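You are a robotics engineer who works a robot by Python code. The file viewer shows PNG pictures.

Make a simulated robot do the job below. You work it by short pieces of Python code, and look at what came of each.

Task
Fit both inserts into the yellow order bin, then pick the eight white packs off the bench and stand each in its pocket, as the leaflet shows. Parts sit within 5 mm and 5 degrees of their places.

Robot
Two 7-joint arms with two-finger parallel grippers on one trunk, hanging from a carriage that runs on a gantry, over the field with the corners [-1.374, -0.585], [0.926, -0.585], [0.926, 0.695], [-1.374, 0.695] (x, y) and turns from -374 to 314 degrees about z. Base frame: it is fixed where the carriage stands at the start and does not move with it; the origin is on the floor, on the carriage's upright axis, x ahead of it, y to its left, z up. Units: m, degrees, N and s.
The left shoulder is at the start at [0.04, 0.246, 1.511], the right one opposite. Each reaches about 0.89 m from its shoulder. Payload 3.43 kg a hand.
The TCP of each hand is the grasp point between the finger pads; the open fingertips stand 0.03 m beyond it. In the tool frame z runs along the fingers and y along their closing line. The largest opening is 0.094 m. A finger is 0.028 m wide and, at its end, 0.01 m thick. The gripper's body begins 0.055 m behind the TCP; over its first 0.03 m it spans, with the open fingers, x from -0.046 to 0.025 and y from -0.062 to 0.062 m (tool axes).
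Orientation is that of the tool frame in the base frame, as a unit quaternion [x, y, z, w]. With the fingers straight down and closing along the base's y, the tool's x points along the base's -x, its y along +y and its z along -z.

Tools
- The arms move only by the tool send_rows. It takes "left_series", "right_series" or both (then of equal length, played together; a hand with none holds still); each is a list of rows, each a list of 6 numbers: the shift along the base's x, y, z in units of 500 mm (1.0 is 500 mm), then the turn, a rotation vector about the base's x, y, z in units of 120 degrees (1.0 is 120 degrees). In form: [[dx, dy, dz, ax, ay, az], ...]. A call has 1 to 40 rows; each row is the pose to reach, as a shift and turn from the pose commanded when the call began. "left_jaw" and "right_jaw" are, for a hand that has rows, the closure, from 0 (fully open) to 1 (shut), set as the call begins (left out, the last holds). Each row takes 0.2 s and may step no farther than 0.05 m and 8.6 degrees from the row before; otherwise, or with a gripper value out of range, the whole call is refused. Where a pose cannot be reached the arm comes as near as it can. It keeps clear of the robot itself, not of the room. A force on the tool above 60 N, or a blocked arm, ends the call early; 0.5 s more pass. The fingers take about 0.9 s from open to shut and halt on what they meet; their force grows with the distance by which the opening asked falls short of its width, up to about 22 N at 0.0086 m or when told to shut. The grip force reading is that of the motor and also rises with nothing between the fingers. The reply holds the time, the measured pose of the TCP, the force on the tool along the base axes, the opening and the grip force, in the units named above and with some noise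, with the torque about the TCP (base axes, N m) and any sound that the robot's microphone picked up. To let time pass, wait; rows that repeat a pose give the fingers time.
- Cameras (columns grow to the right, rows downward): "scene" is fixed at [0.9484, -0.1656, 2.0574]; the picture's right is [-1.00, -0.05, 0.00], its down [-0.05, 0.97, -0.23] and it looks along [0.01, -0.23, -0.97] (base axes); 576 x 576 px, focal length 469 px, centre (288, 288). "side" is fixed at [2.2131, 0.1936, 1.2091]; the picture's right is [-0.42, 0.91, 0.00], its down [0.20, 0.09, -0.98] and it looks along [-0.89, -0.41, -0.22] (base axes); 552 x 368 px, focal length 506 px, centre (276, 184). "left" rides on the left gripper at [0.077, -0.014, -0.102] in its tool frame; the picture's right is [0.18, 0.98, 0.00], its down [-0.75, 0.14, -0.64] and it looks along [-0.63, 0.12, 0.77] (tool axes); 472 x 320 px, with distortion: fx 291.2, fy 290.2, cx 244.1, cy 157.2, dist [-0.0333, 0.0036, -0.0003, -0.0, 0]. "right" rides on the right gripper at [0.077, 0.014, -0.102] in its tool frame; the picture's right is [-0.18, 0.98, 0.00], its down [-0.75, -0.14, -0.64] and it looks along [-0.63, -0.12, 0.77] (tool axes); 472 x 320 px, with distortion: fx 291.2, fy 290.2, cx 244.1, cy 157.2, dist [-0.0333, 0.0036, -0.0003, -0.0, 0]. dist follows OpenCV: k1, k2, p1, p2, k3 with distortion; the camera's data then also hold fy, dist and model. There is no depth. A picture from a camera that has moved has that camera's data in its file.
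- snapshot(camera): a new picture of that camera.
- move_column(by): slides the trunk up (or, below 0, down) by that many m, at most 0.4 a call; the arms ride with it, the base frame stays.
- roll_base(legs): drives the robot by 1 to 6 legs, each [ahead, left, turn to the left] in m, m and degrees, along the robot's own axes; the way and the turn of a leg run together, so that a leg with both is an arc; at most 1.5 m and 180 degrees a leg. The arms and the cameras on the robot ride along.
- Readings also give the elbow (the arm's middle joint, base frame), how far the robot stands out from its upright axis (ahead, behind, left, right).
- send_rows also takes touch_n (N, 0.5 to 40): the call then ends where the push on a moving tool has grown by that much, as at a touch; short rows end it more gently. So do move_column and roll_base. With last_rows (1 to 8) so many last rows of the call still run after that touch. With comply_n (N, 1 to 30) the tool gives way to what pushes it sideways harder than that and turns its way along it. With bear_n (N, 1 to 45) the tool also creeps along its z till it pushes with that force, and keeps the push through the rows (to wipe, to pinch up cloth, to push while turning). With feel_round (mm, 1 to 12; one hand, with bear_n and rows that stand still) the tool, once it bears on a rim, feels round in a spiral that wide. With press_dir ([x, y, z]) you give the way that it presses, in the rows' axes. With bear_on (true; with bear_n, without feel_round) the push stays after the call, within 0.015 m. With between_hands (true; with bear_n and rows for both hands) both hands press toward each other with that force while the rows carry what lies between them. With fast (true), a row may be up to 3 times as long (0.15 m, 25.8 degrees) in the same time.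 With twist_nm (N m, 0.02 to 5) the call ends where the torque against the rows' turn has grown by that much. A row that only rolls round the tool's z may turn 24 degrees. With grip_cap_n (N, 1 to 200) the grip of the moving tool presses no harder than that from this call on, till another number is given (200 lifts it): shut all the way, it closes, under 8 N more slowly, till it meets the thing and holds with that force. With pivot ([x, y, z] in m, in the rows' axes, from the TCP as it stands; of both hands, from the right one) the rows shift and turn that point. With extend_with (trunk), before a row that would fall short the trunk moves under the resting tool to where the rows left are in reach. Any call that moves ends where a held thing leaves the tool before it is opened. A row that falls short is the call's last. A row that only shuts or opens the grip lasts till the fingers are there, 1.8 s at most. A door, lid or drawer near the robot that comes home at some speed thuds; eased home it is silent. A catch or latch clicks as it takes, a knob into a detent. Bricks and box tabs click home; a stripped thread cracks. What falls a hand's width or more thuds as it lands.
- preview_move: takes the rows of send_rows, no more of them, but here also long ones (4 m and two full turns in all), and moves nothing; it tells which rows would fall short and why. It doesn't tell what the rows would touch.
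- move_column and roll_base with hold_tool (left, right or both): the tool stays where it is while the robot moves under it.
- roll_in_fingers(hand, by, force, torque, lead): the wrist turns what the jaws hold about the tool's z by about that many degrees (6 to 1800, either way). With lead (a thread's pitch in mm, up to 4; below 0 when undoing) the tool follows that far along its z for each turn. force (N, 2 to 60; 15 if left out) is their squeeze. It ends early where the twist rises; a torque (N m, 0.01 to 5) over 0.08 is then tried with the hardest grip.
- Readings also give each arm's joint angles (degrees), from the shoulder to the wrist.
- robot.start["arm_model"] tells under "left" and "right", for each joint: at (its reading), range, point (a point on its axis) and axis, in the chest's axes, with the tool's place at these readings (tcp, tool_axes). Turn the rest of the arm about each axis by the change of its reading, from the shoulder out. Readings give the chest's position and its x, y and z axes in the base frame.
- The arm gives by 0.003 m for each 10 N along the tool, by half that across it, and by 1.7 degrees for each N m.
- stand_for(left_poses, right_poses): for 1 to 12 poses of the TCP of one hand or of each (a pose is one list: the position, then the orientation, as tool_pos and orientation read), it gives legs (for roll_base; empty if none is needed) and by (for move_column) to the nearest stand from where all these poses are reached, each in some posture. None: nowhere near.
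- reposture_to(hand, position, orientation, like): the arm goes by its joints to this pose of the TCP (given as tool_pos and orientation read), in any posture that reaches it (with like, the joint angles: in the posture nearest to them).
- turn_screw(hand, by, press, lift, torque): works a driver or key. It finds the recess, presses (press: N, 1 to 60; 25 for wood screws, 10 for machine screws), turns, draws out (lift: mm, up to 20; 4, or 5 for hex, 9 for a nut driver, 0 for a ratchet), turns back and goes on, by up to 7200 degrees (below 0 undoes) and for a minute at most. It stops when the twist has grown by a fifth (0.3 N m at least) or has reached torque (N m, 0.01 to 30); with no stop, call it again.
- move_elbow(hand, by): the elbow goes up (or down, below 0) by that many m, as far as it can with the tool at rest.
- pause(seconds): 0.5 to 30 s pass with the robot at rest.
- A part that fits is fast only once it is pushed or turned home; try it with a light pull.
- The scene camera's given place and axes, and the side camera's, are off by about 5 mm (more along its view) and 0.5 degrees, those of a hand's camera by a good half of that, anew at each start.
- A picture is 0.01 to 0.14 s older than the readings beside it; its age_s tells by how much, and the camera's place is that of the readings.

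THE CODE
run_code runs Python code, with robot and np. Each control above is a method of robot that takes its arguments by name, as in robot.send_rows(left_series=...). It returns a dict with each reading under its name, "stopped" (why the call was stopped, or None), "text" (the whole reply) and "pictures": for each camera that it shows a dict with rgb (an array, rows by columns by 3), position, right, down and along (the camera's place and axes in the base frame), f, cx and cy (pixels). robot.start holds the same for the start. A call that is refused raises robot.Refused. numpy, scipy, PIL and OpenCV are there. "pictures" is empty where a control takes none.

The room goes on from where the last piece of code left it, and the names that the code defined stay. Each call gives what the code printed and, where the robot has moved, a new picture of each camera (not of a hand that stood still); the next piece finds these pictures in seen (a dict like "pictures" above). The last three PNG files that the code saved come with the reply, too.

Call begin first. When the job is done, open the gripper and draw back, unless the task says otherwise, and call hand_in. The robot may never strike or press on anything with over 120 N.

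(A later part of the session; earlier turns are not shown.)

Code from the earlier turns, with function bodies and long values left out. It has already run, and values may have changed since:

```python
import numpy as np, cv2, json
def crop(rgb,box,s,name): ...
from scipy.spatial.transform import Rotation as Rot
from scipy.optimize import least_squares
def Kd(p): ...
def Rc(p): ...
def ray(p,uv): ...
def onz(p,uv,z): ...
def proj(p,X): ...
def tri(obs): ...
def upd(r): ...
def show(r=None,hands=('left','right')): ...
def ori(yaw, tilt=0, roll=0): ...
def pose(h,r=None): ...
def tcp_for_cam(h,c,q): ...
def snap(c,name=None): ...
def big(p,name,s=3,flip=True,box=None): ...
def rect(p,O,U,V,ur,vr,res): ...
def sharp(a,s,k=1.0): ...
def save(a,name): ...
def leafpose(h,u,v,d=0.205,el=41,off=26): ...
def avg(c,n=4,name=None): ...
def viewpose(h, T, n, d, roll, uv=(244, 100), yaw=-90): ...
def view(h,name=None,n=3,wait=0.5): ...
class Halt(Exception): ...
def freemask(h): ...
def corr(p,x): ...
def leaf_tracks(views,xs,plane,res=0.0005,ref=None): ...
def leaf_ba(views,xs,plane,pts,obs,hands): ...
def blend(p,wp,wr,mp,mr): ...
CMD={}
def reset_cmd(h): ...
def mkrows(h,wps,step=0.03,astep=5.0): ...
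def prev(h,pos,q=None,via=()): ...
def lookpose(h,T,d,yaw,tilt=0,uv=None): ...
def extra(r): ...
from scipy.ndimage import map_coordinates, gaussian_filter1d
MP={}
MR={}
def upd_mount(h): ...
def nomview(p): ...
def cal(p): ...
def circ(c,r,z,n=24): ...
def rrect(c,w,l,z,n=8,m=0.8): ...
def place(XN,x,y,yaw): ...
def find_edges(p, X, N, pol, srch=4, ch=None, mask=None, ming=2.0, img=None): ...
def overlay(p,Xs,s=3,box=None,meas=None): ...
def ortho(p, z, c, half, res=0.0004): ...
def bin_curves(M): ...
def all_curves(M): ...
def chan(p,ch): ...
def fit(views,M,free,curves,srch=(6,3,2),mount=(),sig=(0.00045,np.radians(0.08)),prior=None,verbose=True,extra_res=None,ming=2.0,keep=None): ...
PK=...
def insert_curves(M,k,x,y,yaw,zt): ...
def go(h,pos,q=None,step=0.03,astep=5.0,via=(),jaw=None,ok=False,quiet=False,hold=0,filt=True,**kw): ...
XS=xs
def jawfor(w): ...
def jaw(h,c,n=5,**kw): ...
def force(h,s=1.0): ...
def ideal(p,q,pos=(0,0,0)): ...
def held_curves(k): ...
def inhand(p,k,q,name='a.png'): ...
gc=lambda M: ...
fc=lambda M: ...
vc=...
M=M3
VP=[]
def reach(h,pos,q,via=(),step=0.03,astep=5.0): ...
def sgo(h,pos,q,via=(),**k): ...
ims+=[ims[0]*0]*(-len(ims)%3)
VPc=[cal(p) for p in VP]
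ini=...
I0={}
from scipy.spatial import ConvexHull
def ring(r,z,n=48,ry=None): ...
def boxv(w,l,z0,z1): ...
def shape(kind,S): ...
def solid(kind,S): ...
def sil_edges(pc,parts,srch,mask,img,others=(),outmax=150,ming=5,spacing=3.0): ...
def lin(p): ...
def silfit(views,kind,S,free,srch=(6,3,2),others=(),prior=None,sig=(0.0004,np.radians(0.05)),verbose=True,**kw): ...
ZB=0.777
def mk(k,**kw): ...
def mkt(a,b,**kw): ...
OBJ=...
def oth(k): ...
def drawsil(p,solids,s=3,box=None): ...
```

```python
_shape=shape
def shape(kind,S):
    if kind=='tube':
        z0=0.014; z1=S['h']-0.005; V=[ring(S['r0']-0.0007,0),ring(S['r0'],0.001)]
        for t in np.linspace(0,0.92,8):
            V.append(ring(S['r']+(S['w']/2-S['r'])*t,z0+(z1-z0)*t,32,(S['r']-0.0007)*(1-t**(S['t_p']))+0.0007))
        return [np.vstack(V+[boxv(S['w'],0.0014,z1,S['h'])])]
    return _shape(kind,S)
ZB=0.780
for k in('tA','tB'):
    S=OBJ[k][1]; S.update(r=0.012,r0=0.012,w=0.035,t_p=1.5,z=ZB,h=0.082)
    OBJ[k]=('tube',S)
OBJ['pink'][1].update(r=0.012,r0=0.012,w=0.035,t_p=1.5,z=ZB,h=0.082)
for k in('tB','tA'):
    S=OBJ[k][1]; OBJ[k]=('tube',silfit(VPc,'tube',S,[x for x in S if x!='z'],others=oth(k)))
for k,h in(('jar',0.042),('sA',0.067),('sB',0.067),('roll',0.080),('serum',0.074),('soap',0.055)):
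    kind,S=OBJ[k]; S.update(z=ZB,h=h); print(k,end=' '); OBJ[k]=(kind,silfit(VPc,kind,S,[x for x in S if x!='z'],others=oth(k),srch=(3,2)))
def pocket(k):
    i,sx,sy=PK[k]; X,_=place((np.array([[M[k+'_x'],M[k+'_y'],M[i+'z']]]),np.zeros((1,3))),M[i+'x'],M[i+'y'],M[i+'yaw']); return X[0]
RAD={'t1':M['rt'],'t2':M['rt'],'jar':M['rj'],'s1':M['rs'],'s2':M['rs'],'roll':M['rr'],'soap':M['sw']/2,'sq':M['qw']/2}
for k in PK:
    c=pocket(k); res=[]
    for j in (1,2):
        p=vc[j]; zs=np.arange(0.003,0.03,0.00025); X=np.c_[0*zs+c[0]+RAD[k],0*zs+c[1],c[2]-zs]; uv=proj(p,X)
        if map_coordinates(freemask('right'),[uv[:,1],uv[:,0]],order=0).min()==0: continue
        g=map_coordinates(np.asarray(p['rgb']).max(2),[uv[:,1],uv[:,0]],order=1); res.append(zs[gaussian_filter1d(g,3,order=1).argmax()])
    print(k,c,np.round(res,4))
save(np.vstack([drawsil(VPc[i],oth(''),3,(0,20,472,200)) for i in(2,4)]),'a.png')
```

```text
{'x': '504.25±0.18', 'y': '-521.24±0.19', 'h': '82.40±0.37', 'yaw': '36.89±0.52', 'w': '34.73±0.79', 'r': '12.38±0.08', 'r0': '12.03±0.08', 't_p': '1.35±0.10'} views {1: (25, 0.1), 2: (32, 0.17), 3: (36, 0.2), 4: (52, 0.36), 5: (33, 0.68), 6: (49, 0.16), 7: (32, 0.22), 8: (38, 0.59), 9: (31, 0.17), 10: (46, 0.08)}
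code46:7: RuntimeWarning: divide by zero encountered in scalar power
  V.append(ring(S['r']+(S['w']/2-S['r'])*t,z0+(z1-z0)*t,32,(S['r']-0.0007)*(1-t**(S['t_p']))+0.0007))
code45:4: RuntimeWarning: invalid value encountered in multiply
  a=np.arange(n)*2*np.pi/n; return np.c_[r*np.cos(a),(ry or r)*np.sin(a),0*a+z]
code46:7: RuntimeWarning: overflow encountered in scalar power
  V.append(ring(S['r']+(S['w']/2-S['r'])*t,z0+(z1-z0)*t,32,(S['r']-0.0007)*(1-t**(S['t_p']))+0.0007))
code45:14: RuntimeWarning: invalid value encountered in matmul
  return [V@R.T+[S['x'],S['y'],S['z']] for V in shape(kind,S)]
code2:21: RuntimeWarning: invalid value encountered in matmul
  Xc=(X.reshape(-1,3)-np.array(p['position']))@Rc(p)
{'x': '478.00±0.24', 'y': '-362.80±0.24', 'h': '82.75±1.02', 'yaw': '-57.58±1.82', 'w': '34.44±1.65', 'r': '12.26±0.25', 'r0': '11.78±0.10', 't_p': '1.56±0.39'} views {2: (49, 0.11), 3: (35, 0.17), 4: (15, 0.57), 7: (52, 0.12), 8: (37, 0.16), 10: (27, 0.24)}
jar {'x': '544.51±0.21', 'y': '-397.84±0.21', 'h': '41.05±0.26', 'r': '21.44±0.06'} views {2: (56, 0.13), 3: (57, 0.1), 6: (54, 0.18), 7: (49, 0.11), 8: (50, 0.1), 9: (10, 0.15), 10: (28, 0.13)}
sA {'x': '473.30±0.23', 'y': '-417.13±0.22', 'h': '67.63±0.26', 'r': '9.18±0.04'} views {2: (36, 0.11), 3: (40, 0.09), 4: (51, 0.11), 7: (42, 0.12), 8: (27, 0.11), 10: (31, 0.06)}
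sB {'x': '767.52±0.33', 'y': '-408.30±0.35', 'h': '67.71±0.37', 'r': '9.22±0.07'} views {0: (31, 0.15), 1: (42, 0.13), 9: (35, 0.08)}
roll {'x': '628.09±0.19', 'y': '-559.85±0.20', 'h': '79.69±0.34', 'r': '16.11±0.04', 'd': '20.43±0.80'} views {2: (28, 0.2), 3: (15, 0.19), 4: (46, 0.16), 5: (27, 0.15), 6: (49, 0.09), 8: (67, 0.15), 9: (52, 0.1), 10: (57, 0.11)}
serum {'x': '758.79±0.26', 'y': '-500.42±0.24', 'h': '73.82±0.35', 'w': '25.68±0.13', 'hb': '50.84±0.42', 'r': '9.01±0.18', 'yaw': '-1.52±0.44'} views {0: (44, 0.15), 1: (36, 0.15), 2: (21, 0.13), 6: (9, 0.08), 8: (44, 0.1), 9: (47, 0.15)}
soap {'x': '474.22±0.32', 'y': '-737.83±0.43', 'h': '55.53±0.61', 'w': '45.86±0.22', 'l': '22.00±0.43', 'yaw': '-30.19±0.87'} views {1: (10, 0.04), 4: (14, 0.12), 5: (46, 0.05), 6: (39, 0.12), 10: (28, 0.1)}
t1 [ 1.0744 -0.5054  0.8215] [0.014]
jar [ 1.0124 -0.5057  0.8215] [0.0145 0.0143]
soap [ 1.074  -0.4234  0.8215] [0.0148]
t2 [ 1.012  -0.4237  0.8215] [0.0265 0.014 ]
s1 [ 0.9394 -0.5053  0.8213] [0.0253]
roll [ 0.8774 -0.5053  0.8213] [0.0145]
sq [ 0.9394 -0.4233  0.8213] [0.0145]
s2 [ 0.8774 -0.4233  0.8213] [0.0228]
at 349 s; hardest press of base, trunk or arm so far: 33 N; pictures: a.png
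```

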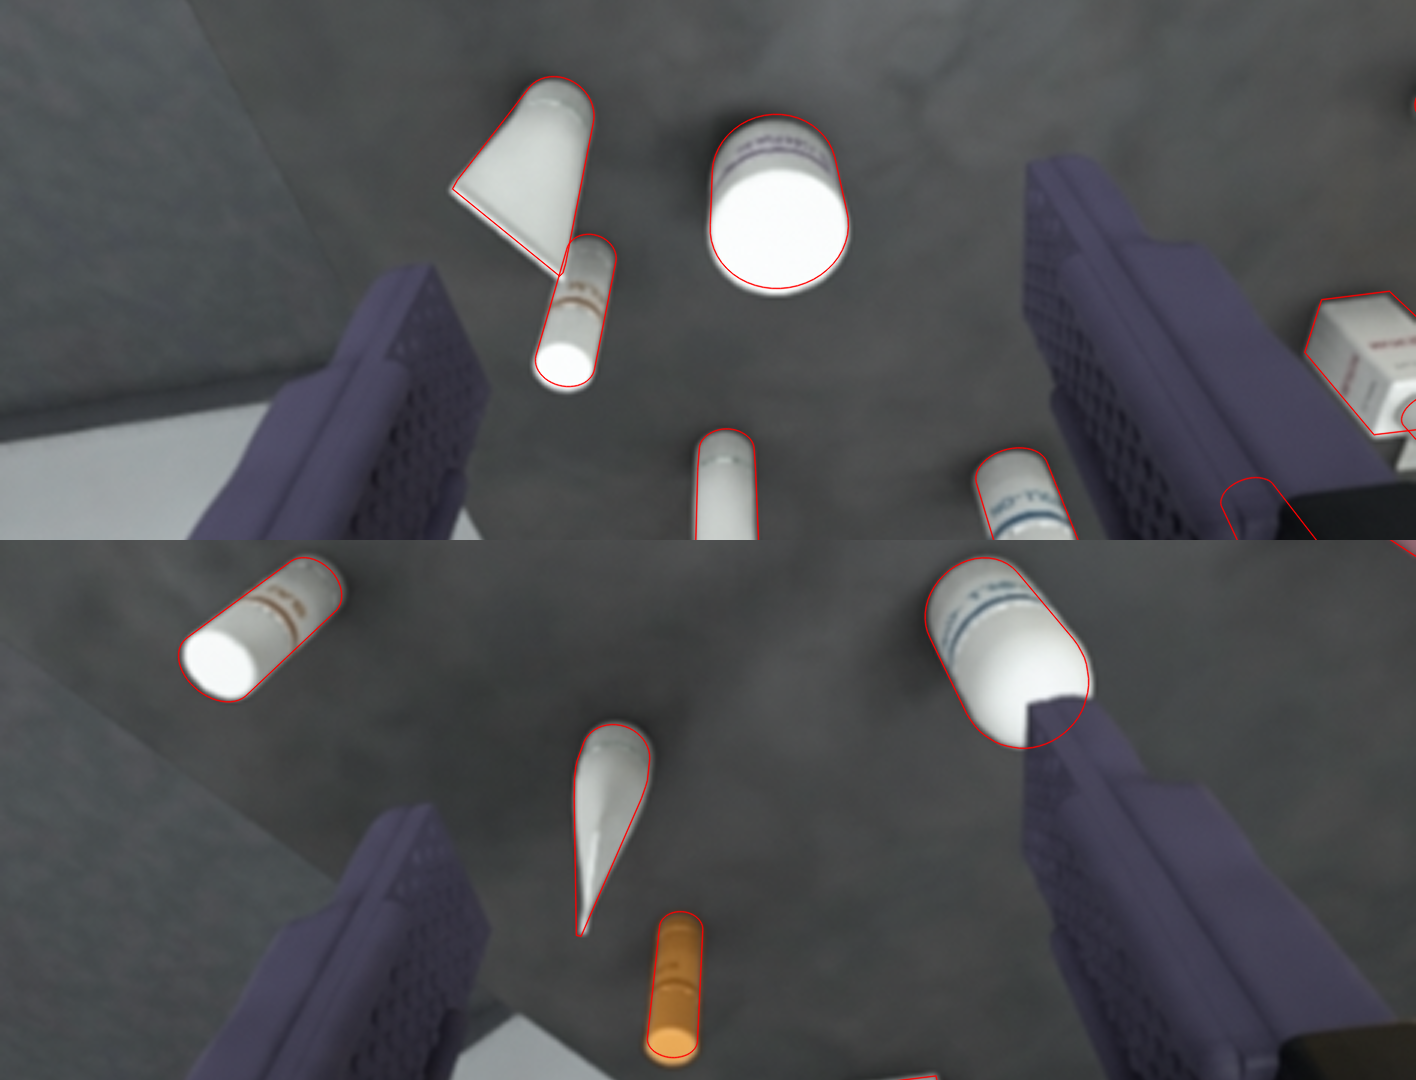

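```python
def toolcam(h): return MP[h]+MR[h].apply(XS[h][:3]), MR[h]*Rot.from_rotvec(XS[h][3:])
def tool_from_cam(pc):
    cp,cr=toolcam(pc['cam']); q=Rot.from_matrix(Rc(pc))*cr.inv(); return pc['position']-q.apply(cp),q
def cam_at(p,pos,q):
    cp,cr=toolcam(p['cam']); o={k:v for k,v in p.items() if k not in('tp','tq')}
    o['position']=np.array(pos)+q.apply(cp); o['right'],o['down'],o['along']=(q*cr).as_matrix().T; return o
def fingers(w):
    out=[]
    for s in(-1,1):
        out.append(np.array([[x,s*(w/2+y),z] for z,xx,t in((0.03,0.0105,0.009),(0.012,0.014,0.012)) for x in(-xx,xx) for y in(0,t)]))
        out.append(np.array([[x,s*(w/2+y),z] for z,xx,t in((0.012,0.014,0.018),(-0.05,0.0155,0.019)) for x in(-xx,xx) for y in(0,t)]))
    return out
BODY={'right':[(0,275),(42,238),(440,196),(472,235),(472,320),(0,320)],'left':[(0,235),(60,168),(432,214),(472,285),(472,320),(0,320)]}
def mkmask(p,solids=(),pc=None,grow=3):
    h=p['cam']; m=np.full((320,472),255,np.uint8); cv2.fillPoly(m,[np.array(BODY[h],np.int32)],0)
    ci=cam_at(p,[0,0,0],Rot.identity())
    for c,Vs in((ci,fingers(p['w'])),(pc,solids)):
        for V in Vs:
            if ((V-c['position'])@c['along']).min()<0.02: continue
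            uv=proj(c,V)
            if np.abs(uv).max()<2000: cv2.fillConvexPoly(m,np.round(uv[ConvexHull(uv).vertices]).astype(np.int32),0)
    m=cv2.erode(m,np.ones((2*grow+1,)*2)); m[:2]=0;m[:,:2]=0;m[:,-2:]=0; return m
def above(k,yaw,z,w,xy=None):
    S=OBJ[k][1]; xy=[S['x'],S['y']] if xy is None else xy
    return list(xy)+[z],ori(yaw),jawfor(w)
h='right'; S=OBJ['jar'][1]; J=[S['x'],S['y']]; qj=ori(0)
sgo(h,J+[0.96],qj,astep=7,jaw=0.0)
vs=[]
for z in(0.93,0.90):
    go(h,[J[0]-0.01,J[1],z],qj,step=0.015); p=view(h); p['mask']=mkmask(p); vs.append(cal(p))
S2=silfit(vs,'cyl',S,['x','y'],others=oth('jar'),srch=(4,2))
save(drawsil(vs[-1],solid('cyl',S2)+[p['tp']+p['tq'].apply(V) for V in fingers(p['w'])],3),'a.png')
```

```text
go right: [ 0.5453 -0.3984  0.9593] err [ 0.8 -0.6 -0.7] [-0.1 -0.2  0. ] F [0.8, 0.6, 0.2] w 0.0938 q [  76  110 -115  131  -56  -20   36] cz 1.3708 
go right: [ 0.5338 -0.3973  0.9286] err [-0.7  0.5 -1.4] [-0.1 -0.1  0.1] F [0.8, -0.2, 0.7] w 0.0938 q [  74  108 -120  126  -49  -20   32] cz 1.3711 
go right: [ 0.5351 -0.3977  0.8998] err [ 0.6  0.1 -0.2] [-0.1 -0.1  0. ] F [0.8, 0.1, -0.7] w 0.0938 q [  73  103 -124  122  -42  -21   31] cz 1.3711 
{'x': '545.67±0.33', 'y': '-397.22±0.32'} views {0: (69, 0.11), 1: (78, 0.16)}
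at 359 s; hardest press of base, trunk or arm so far: 33 N; pictures: scene, right, side, a.png
```

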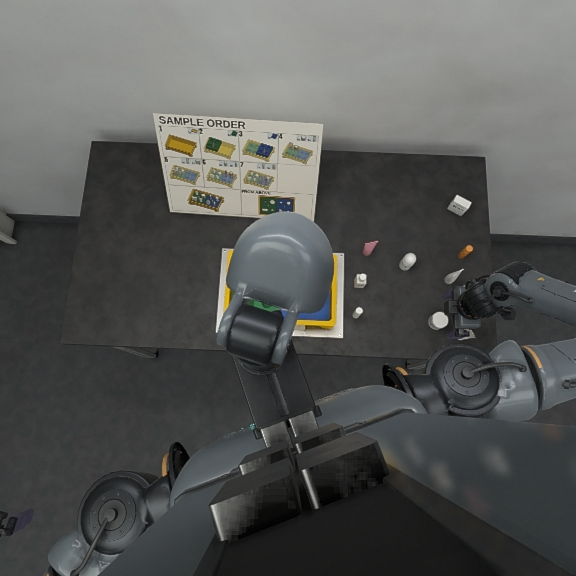

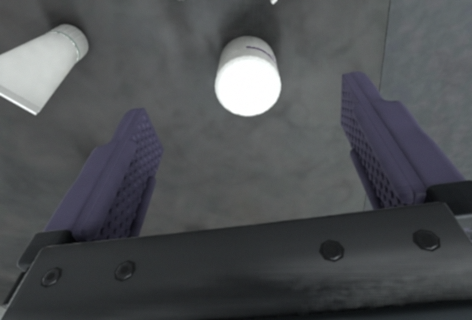

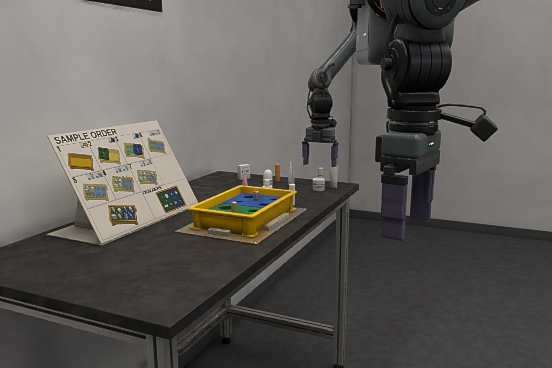

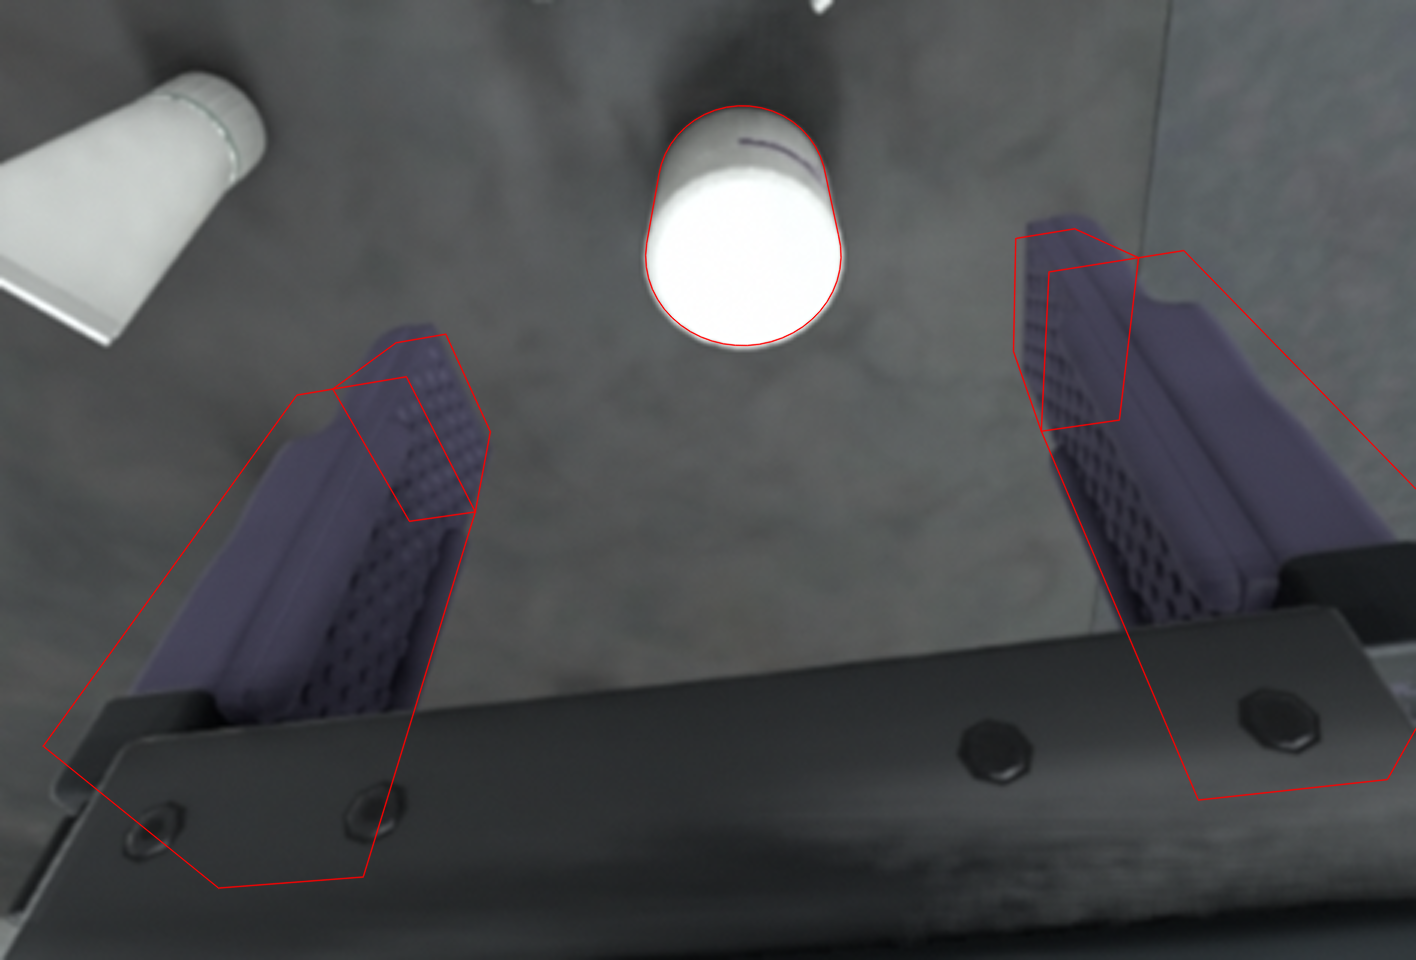

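```python
def fingers(w):
    out=[]
    for s in(-1,1):
        out.append(np.array([[x,s*(w/2+y),z] for z,xx,t in((0.03,0.013,0.009),(0.005,0.014,0.011)) for x in(-xx,xx) for y in(0,t)]))
        out.append(np.array([[x,s*(w/2+y),z] for z,xx,t in((0.005,0.014,0.018),(-0.05,0.0145,0.017)) for x in(-xx,xx) for y in(0,t)]))
    return out
def held(k,zoff,yaw=0,free=('x','y','t_x','t_y'),name='a.png',p=None,init=None,pr=None,**kw):
    # pose of the held pack in a frame with the TCP at the origin and the hand at heading 0
    p=p or view('right'); kind,S=OBJ[k]; v=cam_at(p,[0,0,0],ori(0)); v['mask']=mkmask(p,grow=1)
    H=dict(S); H.update(x=0,y=0,z=zoff,yaw=yaw,t_x=0,t_y=0); H.update(init or {})
    prior={'t_x':(0,0.7),'t_y':(0,1.0),'z':(zoff,0.0006),'y':(0,0.0006)}; prior.update(pr or {})
    H=silfit([v],kind,H,list(free)+['z'],srch=(5,3,2),sig=(1e-6,1e-6),prior=prior,spacing=2.0,**kw)
    if name: save(drawsil(v,solid(kind,H),5,(120,20,380,230)),name)
    return H
J=[0.5449,-0.3976]
go(h,J+[0.875],qj,step=0.01,jaw=jawfor(0.062))
go(h,J+[0.860],qj,step=0.01)
go(h,J+[0.830],qj,step=0.004,touch_n=3)
jaw(h,1.0,8)
go(h,J+[0.842],qj,step=0.003); force(h)
H=held('jar',-0.050)
```

```text
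go right: [ 0.5456 -0.3977  0.8753] err [ 0.7 -0.1  0.3] [ 0.  -0.1  0.1] F [0.4, 0.6, -0.2] w 0.0618 q [  68   97 -125  120  -36  -22   33] cz 1.3716 
go right: [ 0.5458 -0.3987  0.8594] err [ 0.9 -1.1 -0.6] [-0.1 -0.1  0.1] F [-0.2, 0.5, -0.1] w 0.0618 q [  66   94 -126  118  -33  -22   33] cz 1.3716 
go right: [ 0.5454 -0.3966  0.8314] err [0.5 1.  1.4] [-0.1 -0.1  0.1] F [0.6, 1.0, 0.6] w 0.0618 q [  63   89 -128  113  -26  -22   34] cz 1.3715 
jaw right [0.5455, -0.3978, 0.8302] w 0.0413 gf 22.2 F [-0.15, -0.06, 0.06] M [0.05, 0.04, -0.01]  
go right: [ 0.5448 -0.3984  0.8418] err [-0.1 -0.8 -0.2] [-0.1 -0.1  0.1] F [0.8, 0.0, -0.4] w 0.0413 q [  64   91 -127  115  -29  -22   33] cz 1.3715 
F [-0.07, 0.04, -0.59] M [0.0, -0.04, 0.02] w 0.0413 
{'x': '-0.34±0.08', 'y': '0.51±0.07', 't_x': '-0.07±0.31', 't_y': '0.50±0.78', 'z': '-49.51±0.33'} views {0: (100, 0.11)}
at 368 s; hardest press of base, trunk or arm so far: 33 N; pictures: scene, right, side, a.png
```

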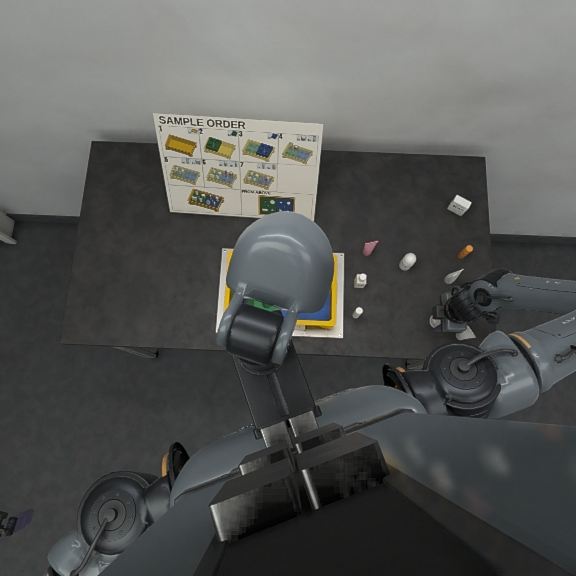

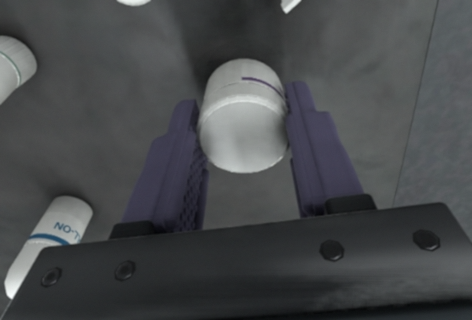

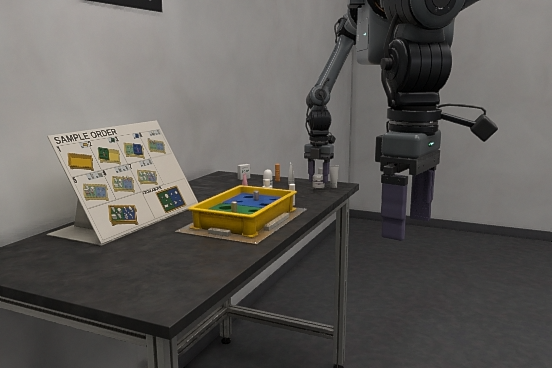

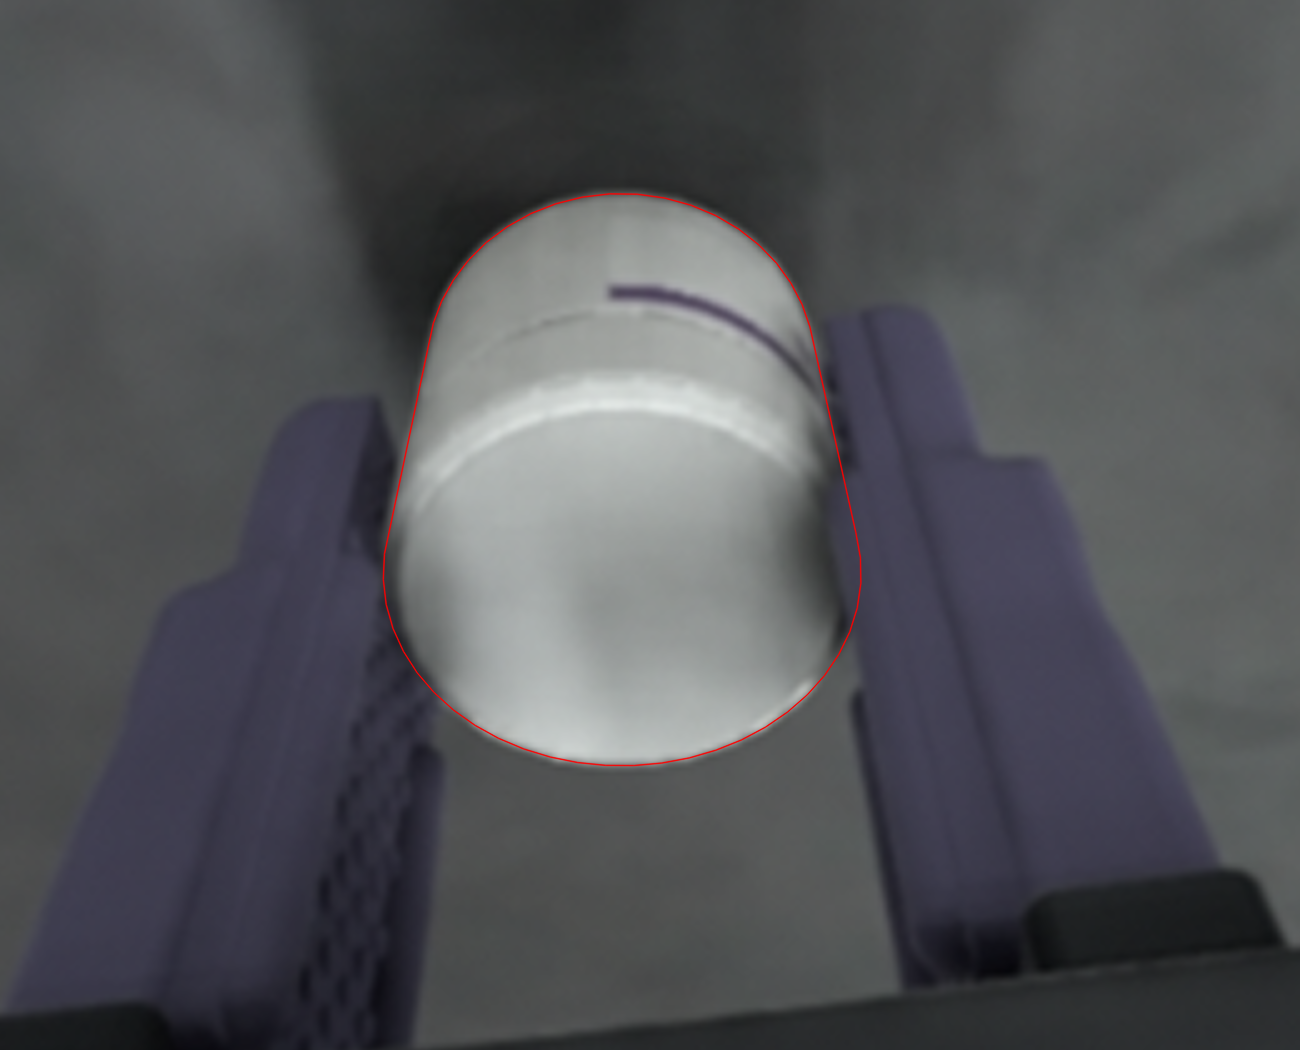

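```python
PLACED={}
def world_pack(k,H,tp,tq):
    Rr=tq*ori(0).inv(); return [tp+Rr.apply(V) for V in solid(OBJ[k][0],H)]
def knobs(): return [np.vstack([ring(0.0085,M[i+'z']),ring(0.0085,M[i+'z']+0.030)])+[M[i+'x'],M[i+'y'],0] for i in 'gb']
def locate(k,H,name='a.png',p=None):
    p=p or view('right'); pc=cal(p); tp,tq=tool_from_cam(pc)
    occ=(world_pack(k,H,tp,tq) if k else [])+[V for kk in PLACED for V in solid(*OBJ[kk])]
    p['mask']=mkmask(p,occ,pc,grow=3); p['rawpose']=(tp,tq)
    mk2=mkmask(p,occ+knobs(),pc,grow=2); rim=M['cz']
    def keep(j,ci,c,X,N):
        if ci in(0,5): return np.ones(len(X),bool)
        uv=proj(c,X); ok=map_coordinates(mk2,[uv[:,1],uv[:,0]],order=0)>0
        if ci<10:
            d=X-c['position']; Y=c['position']+d*((rim-c['position'][2])/d[:,2])[:,None]
            ok&=(np.abs(Y[:,0]-M['cx'])<0.135)&(np.abs(Y[:,1]-M['cy'])<0.085)
        return ok
    _,_,vc=fit([p],M,[],fc,srch=(5,3,2),sig=(0.001,np.radians(0.08)),verbose=False,keep=keep)
    tp2,tq2=tool_from_cam(vc[0])
    if name:
        a=overlay(vc[0],[c[0][0] for c in fc(M)],3)
        if k: a=drawsil(dict(vc[0],rgb=p['rgb']),world_pack(k,H,tp2,tq2),3)*(a[...,1:].sum(2,keepdims=True)>0)+a*(a[...,1:].sum(2,keepdims=True)==0)
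        save(a[:720],name)
    return tp2,tq2
def offs(k,H,pk,tp,tq,yaw_t=None):
    Rr=tq*ori(0).inv(); b=tp+Rr.apply([H['x'],H['y'],H['z']])
    Rp=Rr*Rot.from_rotvec(np.radians([H['t_x'],H['t_y'],0]))*Rot.from_euler('z',H['yaw'],degrees=True)
    ax=Rp.apply([0,0,1]); ex=Rp.apply([1,0,0]); d=b-pocket(pk)
    print(f"  bottom-pocket {np.round(d*1000,2)} mm, lean {np.round(np.degrees(ax[:2]),2)}, yaw {np.degrees(np.arctan2(ex[1],ex[0])):.2f}, tool-cmd {np.round((tp-CMD['right'][0])*1000,2)}")
    return d
def aim(H,pk,q,zb):
    Rr=q*ori(0).inv(); c=pocket(pk); return np.array([c[0],c[1],zb])-Rr.apply([H['x'],H['y'],H['z']])
H.update(t_x=0,t_y=0,x=0.0,y=0.0005)
go(h,J+[0.925],qj,step=0.004)
qp=ori(90); t=aim(H,'jar',qp,0.875)
sgo(h,t,qp,step=0.013,astep=3)
H2=held('jar',H['z'],name=None,outmax=255)
go(h,aim(H,'jar',qp,0.845),qp,step=0.005,touch_n=3)
go(h,aim(H,'jar',qp,0.829),qp,step=0.004,touch_n=3)
tp,tq=locate('jar',H); d=offs('jar',H,'jar',tp,tq)
```

```text
go right: [ 0.5448 -0.397   0.9249] err [-0.1  0.6 -0.1] [ 0.  -0.1  0. ] F [-0.2, -0.4, -0.1] w 0.0413 q [  65  104 -115  126  -45  -21   34] cz 1.3751 
go right: [ 1.013  -0.5068  0.9251] err [ 0.1 -1.1  0.6] [-0.1  0.1 -0.2] F [-0.3, -0.3, -0.7] w 0.0413 q [  76   19 -104   89  -71  -13    2] cz 1.3752 
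{'x': '-0.47±0.08', 'y': '0.51±0.07', 't_x': '-0.03±0.32', 't_y': '0.43±0.74', 'z': '-49.37±0.33'} views {0: (100, 0.09)}
go right: [ 1.0117 -0.5051  0.8937] err [-1.2  0.6 -0.8] [ 0.   0.2 -0.2] F [0.4, 0.1, 0.2] w 0.0413 q [  73   18 -106   85  -68  -14   -1] cz 1.3752 
go right: [ 1.0127 -0.5058  0.8776] err [-0.2 -0.1 -0.9] [ 0.   0.2 -0.2] F [0.0, 0.6, -0.2] w 0.0413 q [  72   17 -107   83  -66  -15   -2] cz 1.3752 
  bottom-pocket [-0.07  0.34  6.58] mm, lean [ 0.09 -0.11], yaw 89.73, tool-cmd [ 0.03  0.24 -0.79]
at 385 s; hardest press of base, trunk or arm so far: 33 N; pictures: scene, right, side, a.png
```

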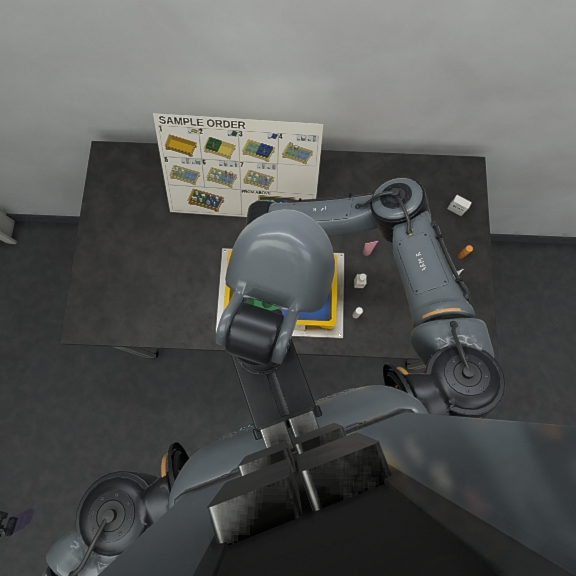

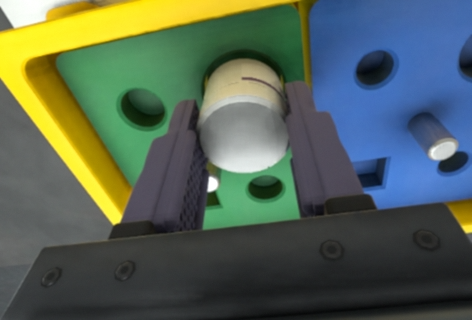

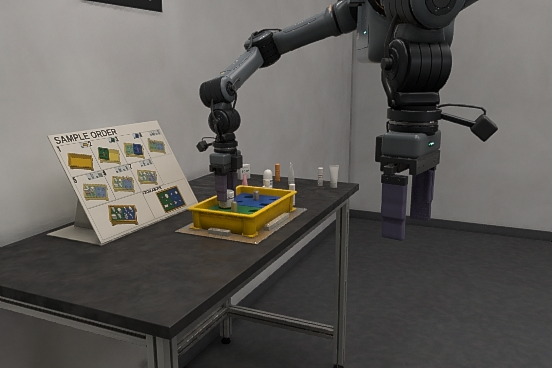

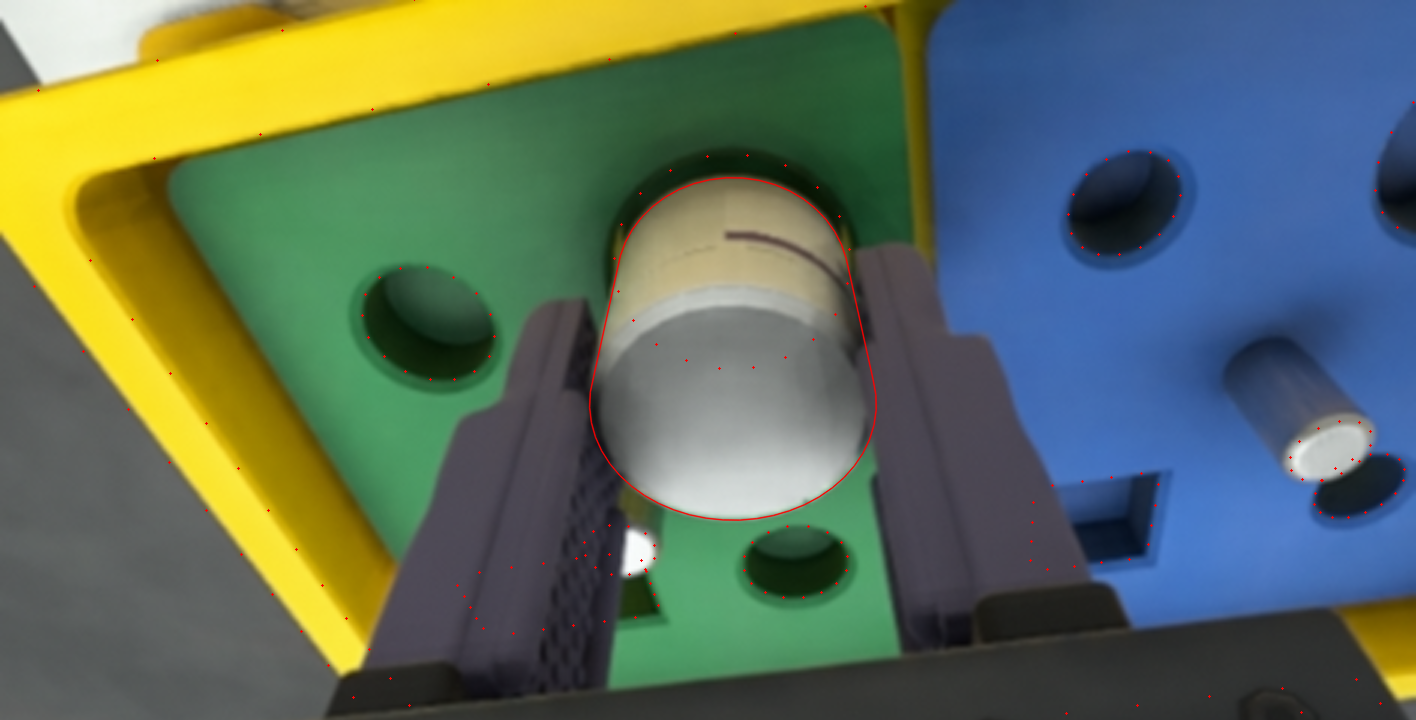

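```python
def insert(k,H,d,depth=0.019,tn=2.5):
    p0,q=CMD[h]; xy=p0[:2]-d[:2]
    go(h,np.r_[xy,p0[2]-d[2]+0.003],q,step=0.002,touch_n=tn,filt=False)
    r=go(h,np.r_[xy,p0[2]-d[2]-depth],q,step=0.001,touch_n=tn,ok=True,filt=False)
    sunk=(p0[2]-d[2])-CMD[h][0][2]; print('  sunk below pocket rim mm',round(sunk*1000,1)); force(h,0.6); return sunk
sunk=insert('jar',H,d)
```

```text
go right: [ 1.0131 -0.5052  0.8737] err [ 0.2  0.9 -1.1] [ 0.   0.1 -0.2] F [0.6, -0.9, -0.8] w 0.0413 q [  72   17 -107   83  -66  -15   -2] cz 1.3752 
go right: [ 1.0133 -0.5059  0.8568] err [0.4 0.2 4. ] [-0.1  0.1 -0.2] F [-0.3, 0.3, 0.6] w 0.0413 q [  70   16 -108   80  -64  -15   -4] cz 1.3752 stopped in row 20 (right hand): the force on the tool changed by as much as
  sunk below pocket rim mm 15.0
F [0.2, 0.43, 0.19] M [-0.01, -0.03, 0.0] w 0.0413
at 391 s; hardest press of base, trunk or arm so far: 33 N; pictures: scene, right, side
```

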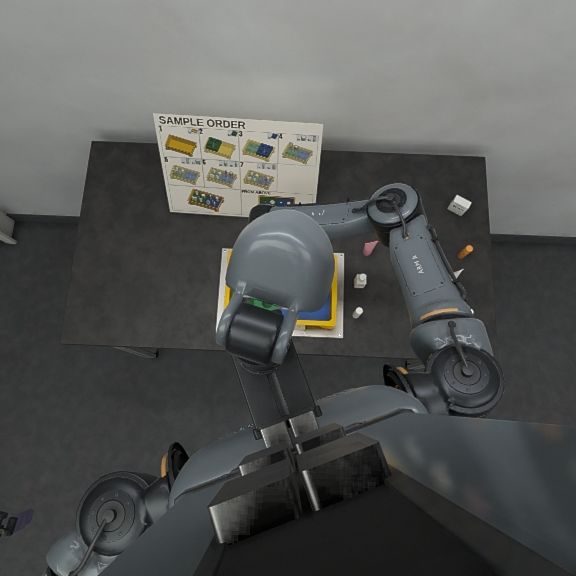

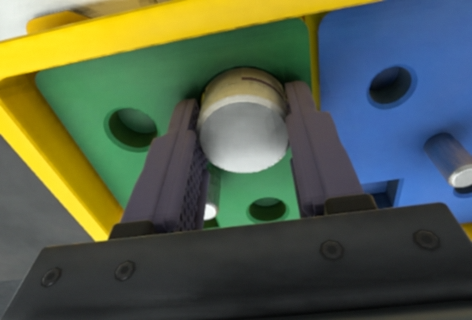

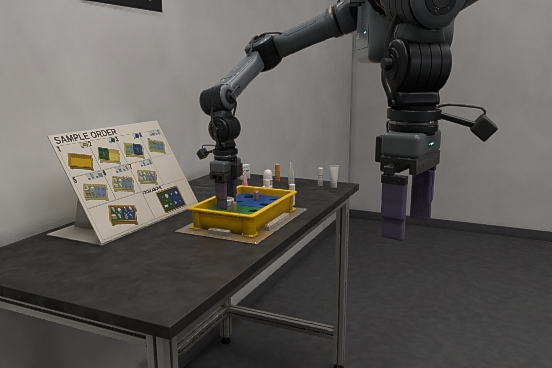

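```python
def release(k,pk,w,ztop=0.94,yaw=0):
    p0,q=CMD[h]
    jaw(h,jawfor(w),6)
    go(h,np.r_[p0[:2],p0[2]+0.02],q,step=0.004,touch_n=3)
    go(h,np.r_[p0[:2],ztop],q,step=0.01)
    c=pocket(pk); S=dict(OBJ[k][1]); S.update(x=c[0],y=c[1],z=c[2]-0.0148,yaw=yaw); OBJ[k]=(OBJ[k][0],S); PLACED[k]=pk
release('jar','jar',0.056,0.93)
p=view(h); big(p,'a.png',3,False,(0,0,472,240))
S=OBJ['tB'][1]; c=[S['x'],S['y'],0.825]
sgo(h,[0.62,-0.52,0.95],ori(110),jaw=0.0)
VTb=[]
for d,yaw,tilt in((0.25,S['yaw']+90,12),(0.25,S['yaw']+45,0),(0.25,S['yaw'],12),(0.23,S['yaw'],0)):
    t,q=lookpose(h,c,d,yaw,tilt); print(t); assert t[2]>0.91
    sgo(h,t,q,via=[(np.r_[CMD[h][0][:2],0.95],None),(np.r_[t[:2],0.95],q)]); p=view(h); p['mask']=mkmask(p); VTb.append(cal(p))
S=silfit(VTb+VPc,'tube',S,['x','y','h','yaw','w','r','r0','t_p'],others=oth('tB'),srch=(3,2),prior={'t_p':(1.5,0.3)}); OBJ['tB']=('tube',S)
save(np.vstack([np.hstack([drawsil(v,solid('tube',S),4,(160,20,330,190)) for v in VTb[i:i+2]]) for i in(0,2)]),'b.png')
```

```text
jaw right [1.0133, -0.5059, 0.8568] w 0.0562 gf 0.0 F [-0.1, 0.07, 0.03] M [0.02, -0.02, 0.01]  
go right: [ 1.0135 -0.5055  0.8767] err [ 0.6  0.6 -0.1] [ 0.  -0.   0.2] F [-0.3, -0.4, -0.8] w 0.0562 q [  72   17 -106   83  -66  -15   -3] cz 1.3752 
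go right: [ 1.0128 -0.5066  0.9315] err [-0.1 -0.5  1.5] [ 0.  -0.   0.2] F [0.5, 0.2, -0.3] w 0.0562 q [  76   20 -103   90  -72  -13    2] cz 1.3752 
go right: [ 0.6196 -0.5207  0.9532] err [-0.4 -0.7  3.2] [ 0.  -0.2 -0.3] F [0.4, 0.3, 0.7] w 0.0943 q [  79   85 -110  116  -62  -14  -60] cz 1.3778 
[ 0.5411 -0.5798  0.9276]
go right: [ 0.5398 -0.5798  0.9269] err [-1.3  0.  -0.7] [-0.2  0.2  0.1] F [-0.1, -0.6, 0.0] w 0.0943 q [  82   75 -115   90  -69   -2  -89] cz 1.3751 
[ 0.4921 -0.5661  0.9397]
go right: [ 0.4917 -0.5645  0.9385] err [-0.4  1.6 -1.2] [0.  0.  0.1] F [0.0, 0.7, 0.2] w 0.0943 q [  79   91 -111   97  -58   -4  -55] cz 1.3752 
[ 0.4457 -0.5581  0.9276]
go right: [ 0.4442 -0.5588  0.9279] err [-1.5 -0.7  0.3] [-0.2 -0.1  0.1] F [-0.3, -1.3, 0.6] w 0.0943 q [  74   89 -110   81  -58   16  -22] cz 1.3752 
[ 0.4728 -0.5397  0.9223]
go right: [ 0.4742 -0.5407  0.9238] err [ 1.4 -1.   1.5] [-0.   0.1  0.1] F [-0.1, 0.6, -0.9] w 0.0943 q [  73   94 -110   98  -53   -4  -12] cz 1.3752 
{'x': '504.04±0.15', 'y': '-521.19±0.15', 'h': '82.17±0.31', 'yaw': '37.43±0.49', 'w': '34.39±1.42', 'r': '12.40±0.05', 'r0': '12.03±0.07', 't_p': '1.42±0.05'} views {0: (66, 0.23), 1: (57, 0.11), 2: (60, 0.43), 3: (58, 0.46), 5: (24, 0.09), 6: (33, 0.14), 7: (35, 0.19), 8: (52, 0.36), 9: (31, 0.74), 10: (48, 0.14), 11: (33, 0.23), 12: (38, 0.52), 13: (31, 0.15), 14: (46, 0.11)}
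at 410 s; hardest press of base, trunk or arm so far: 33 N; pictures: scene, right, side, a.png, b.png
```

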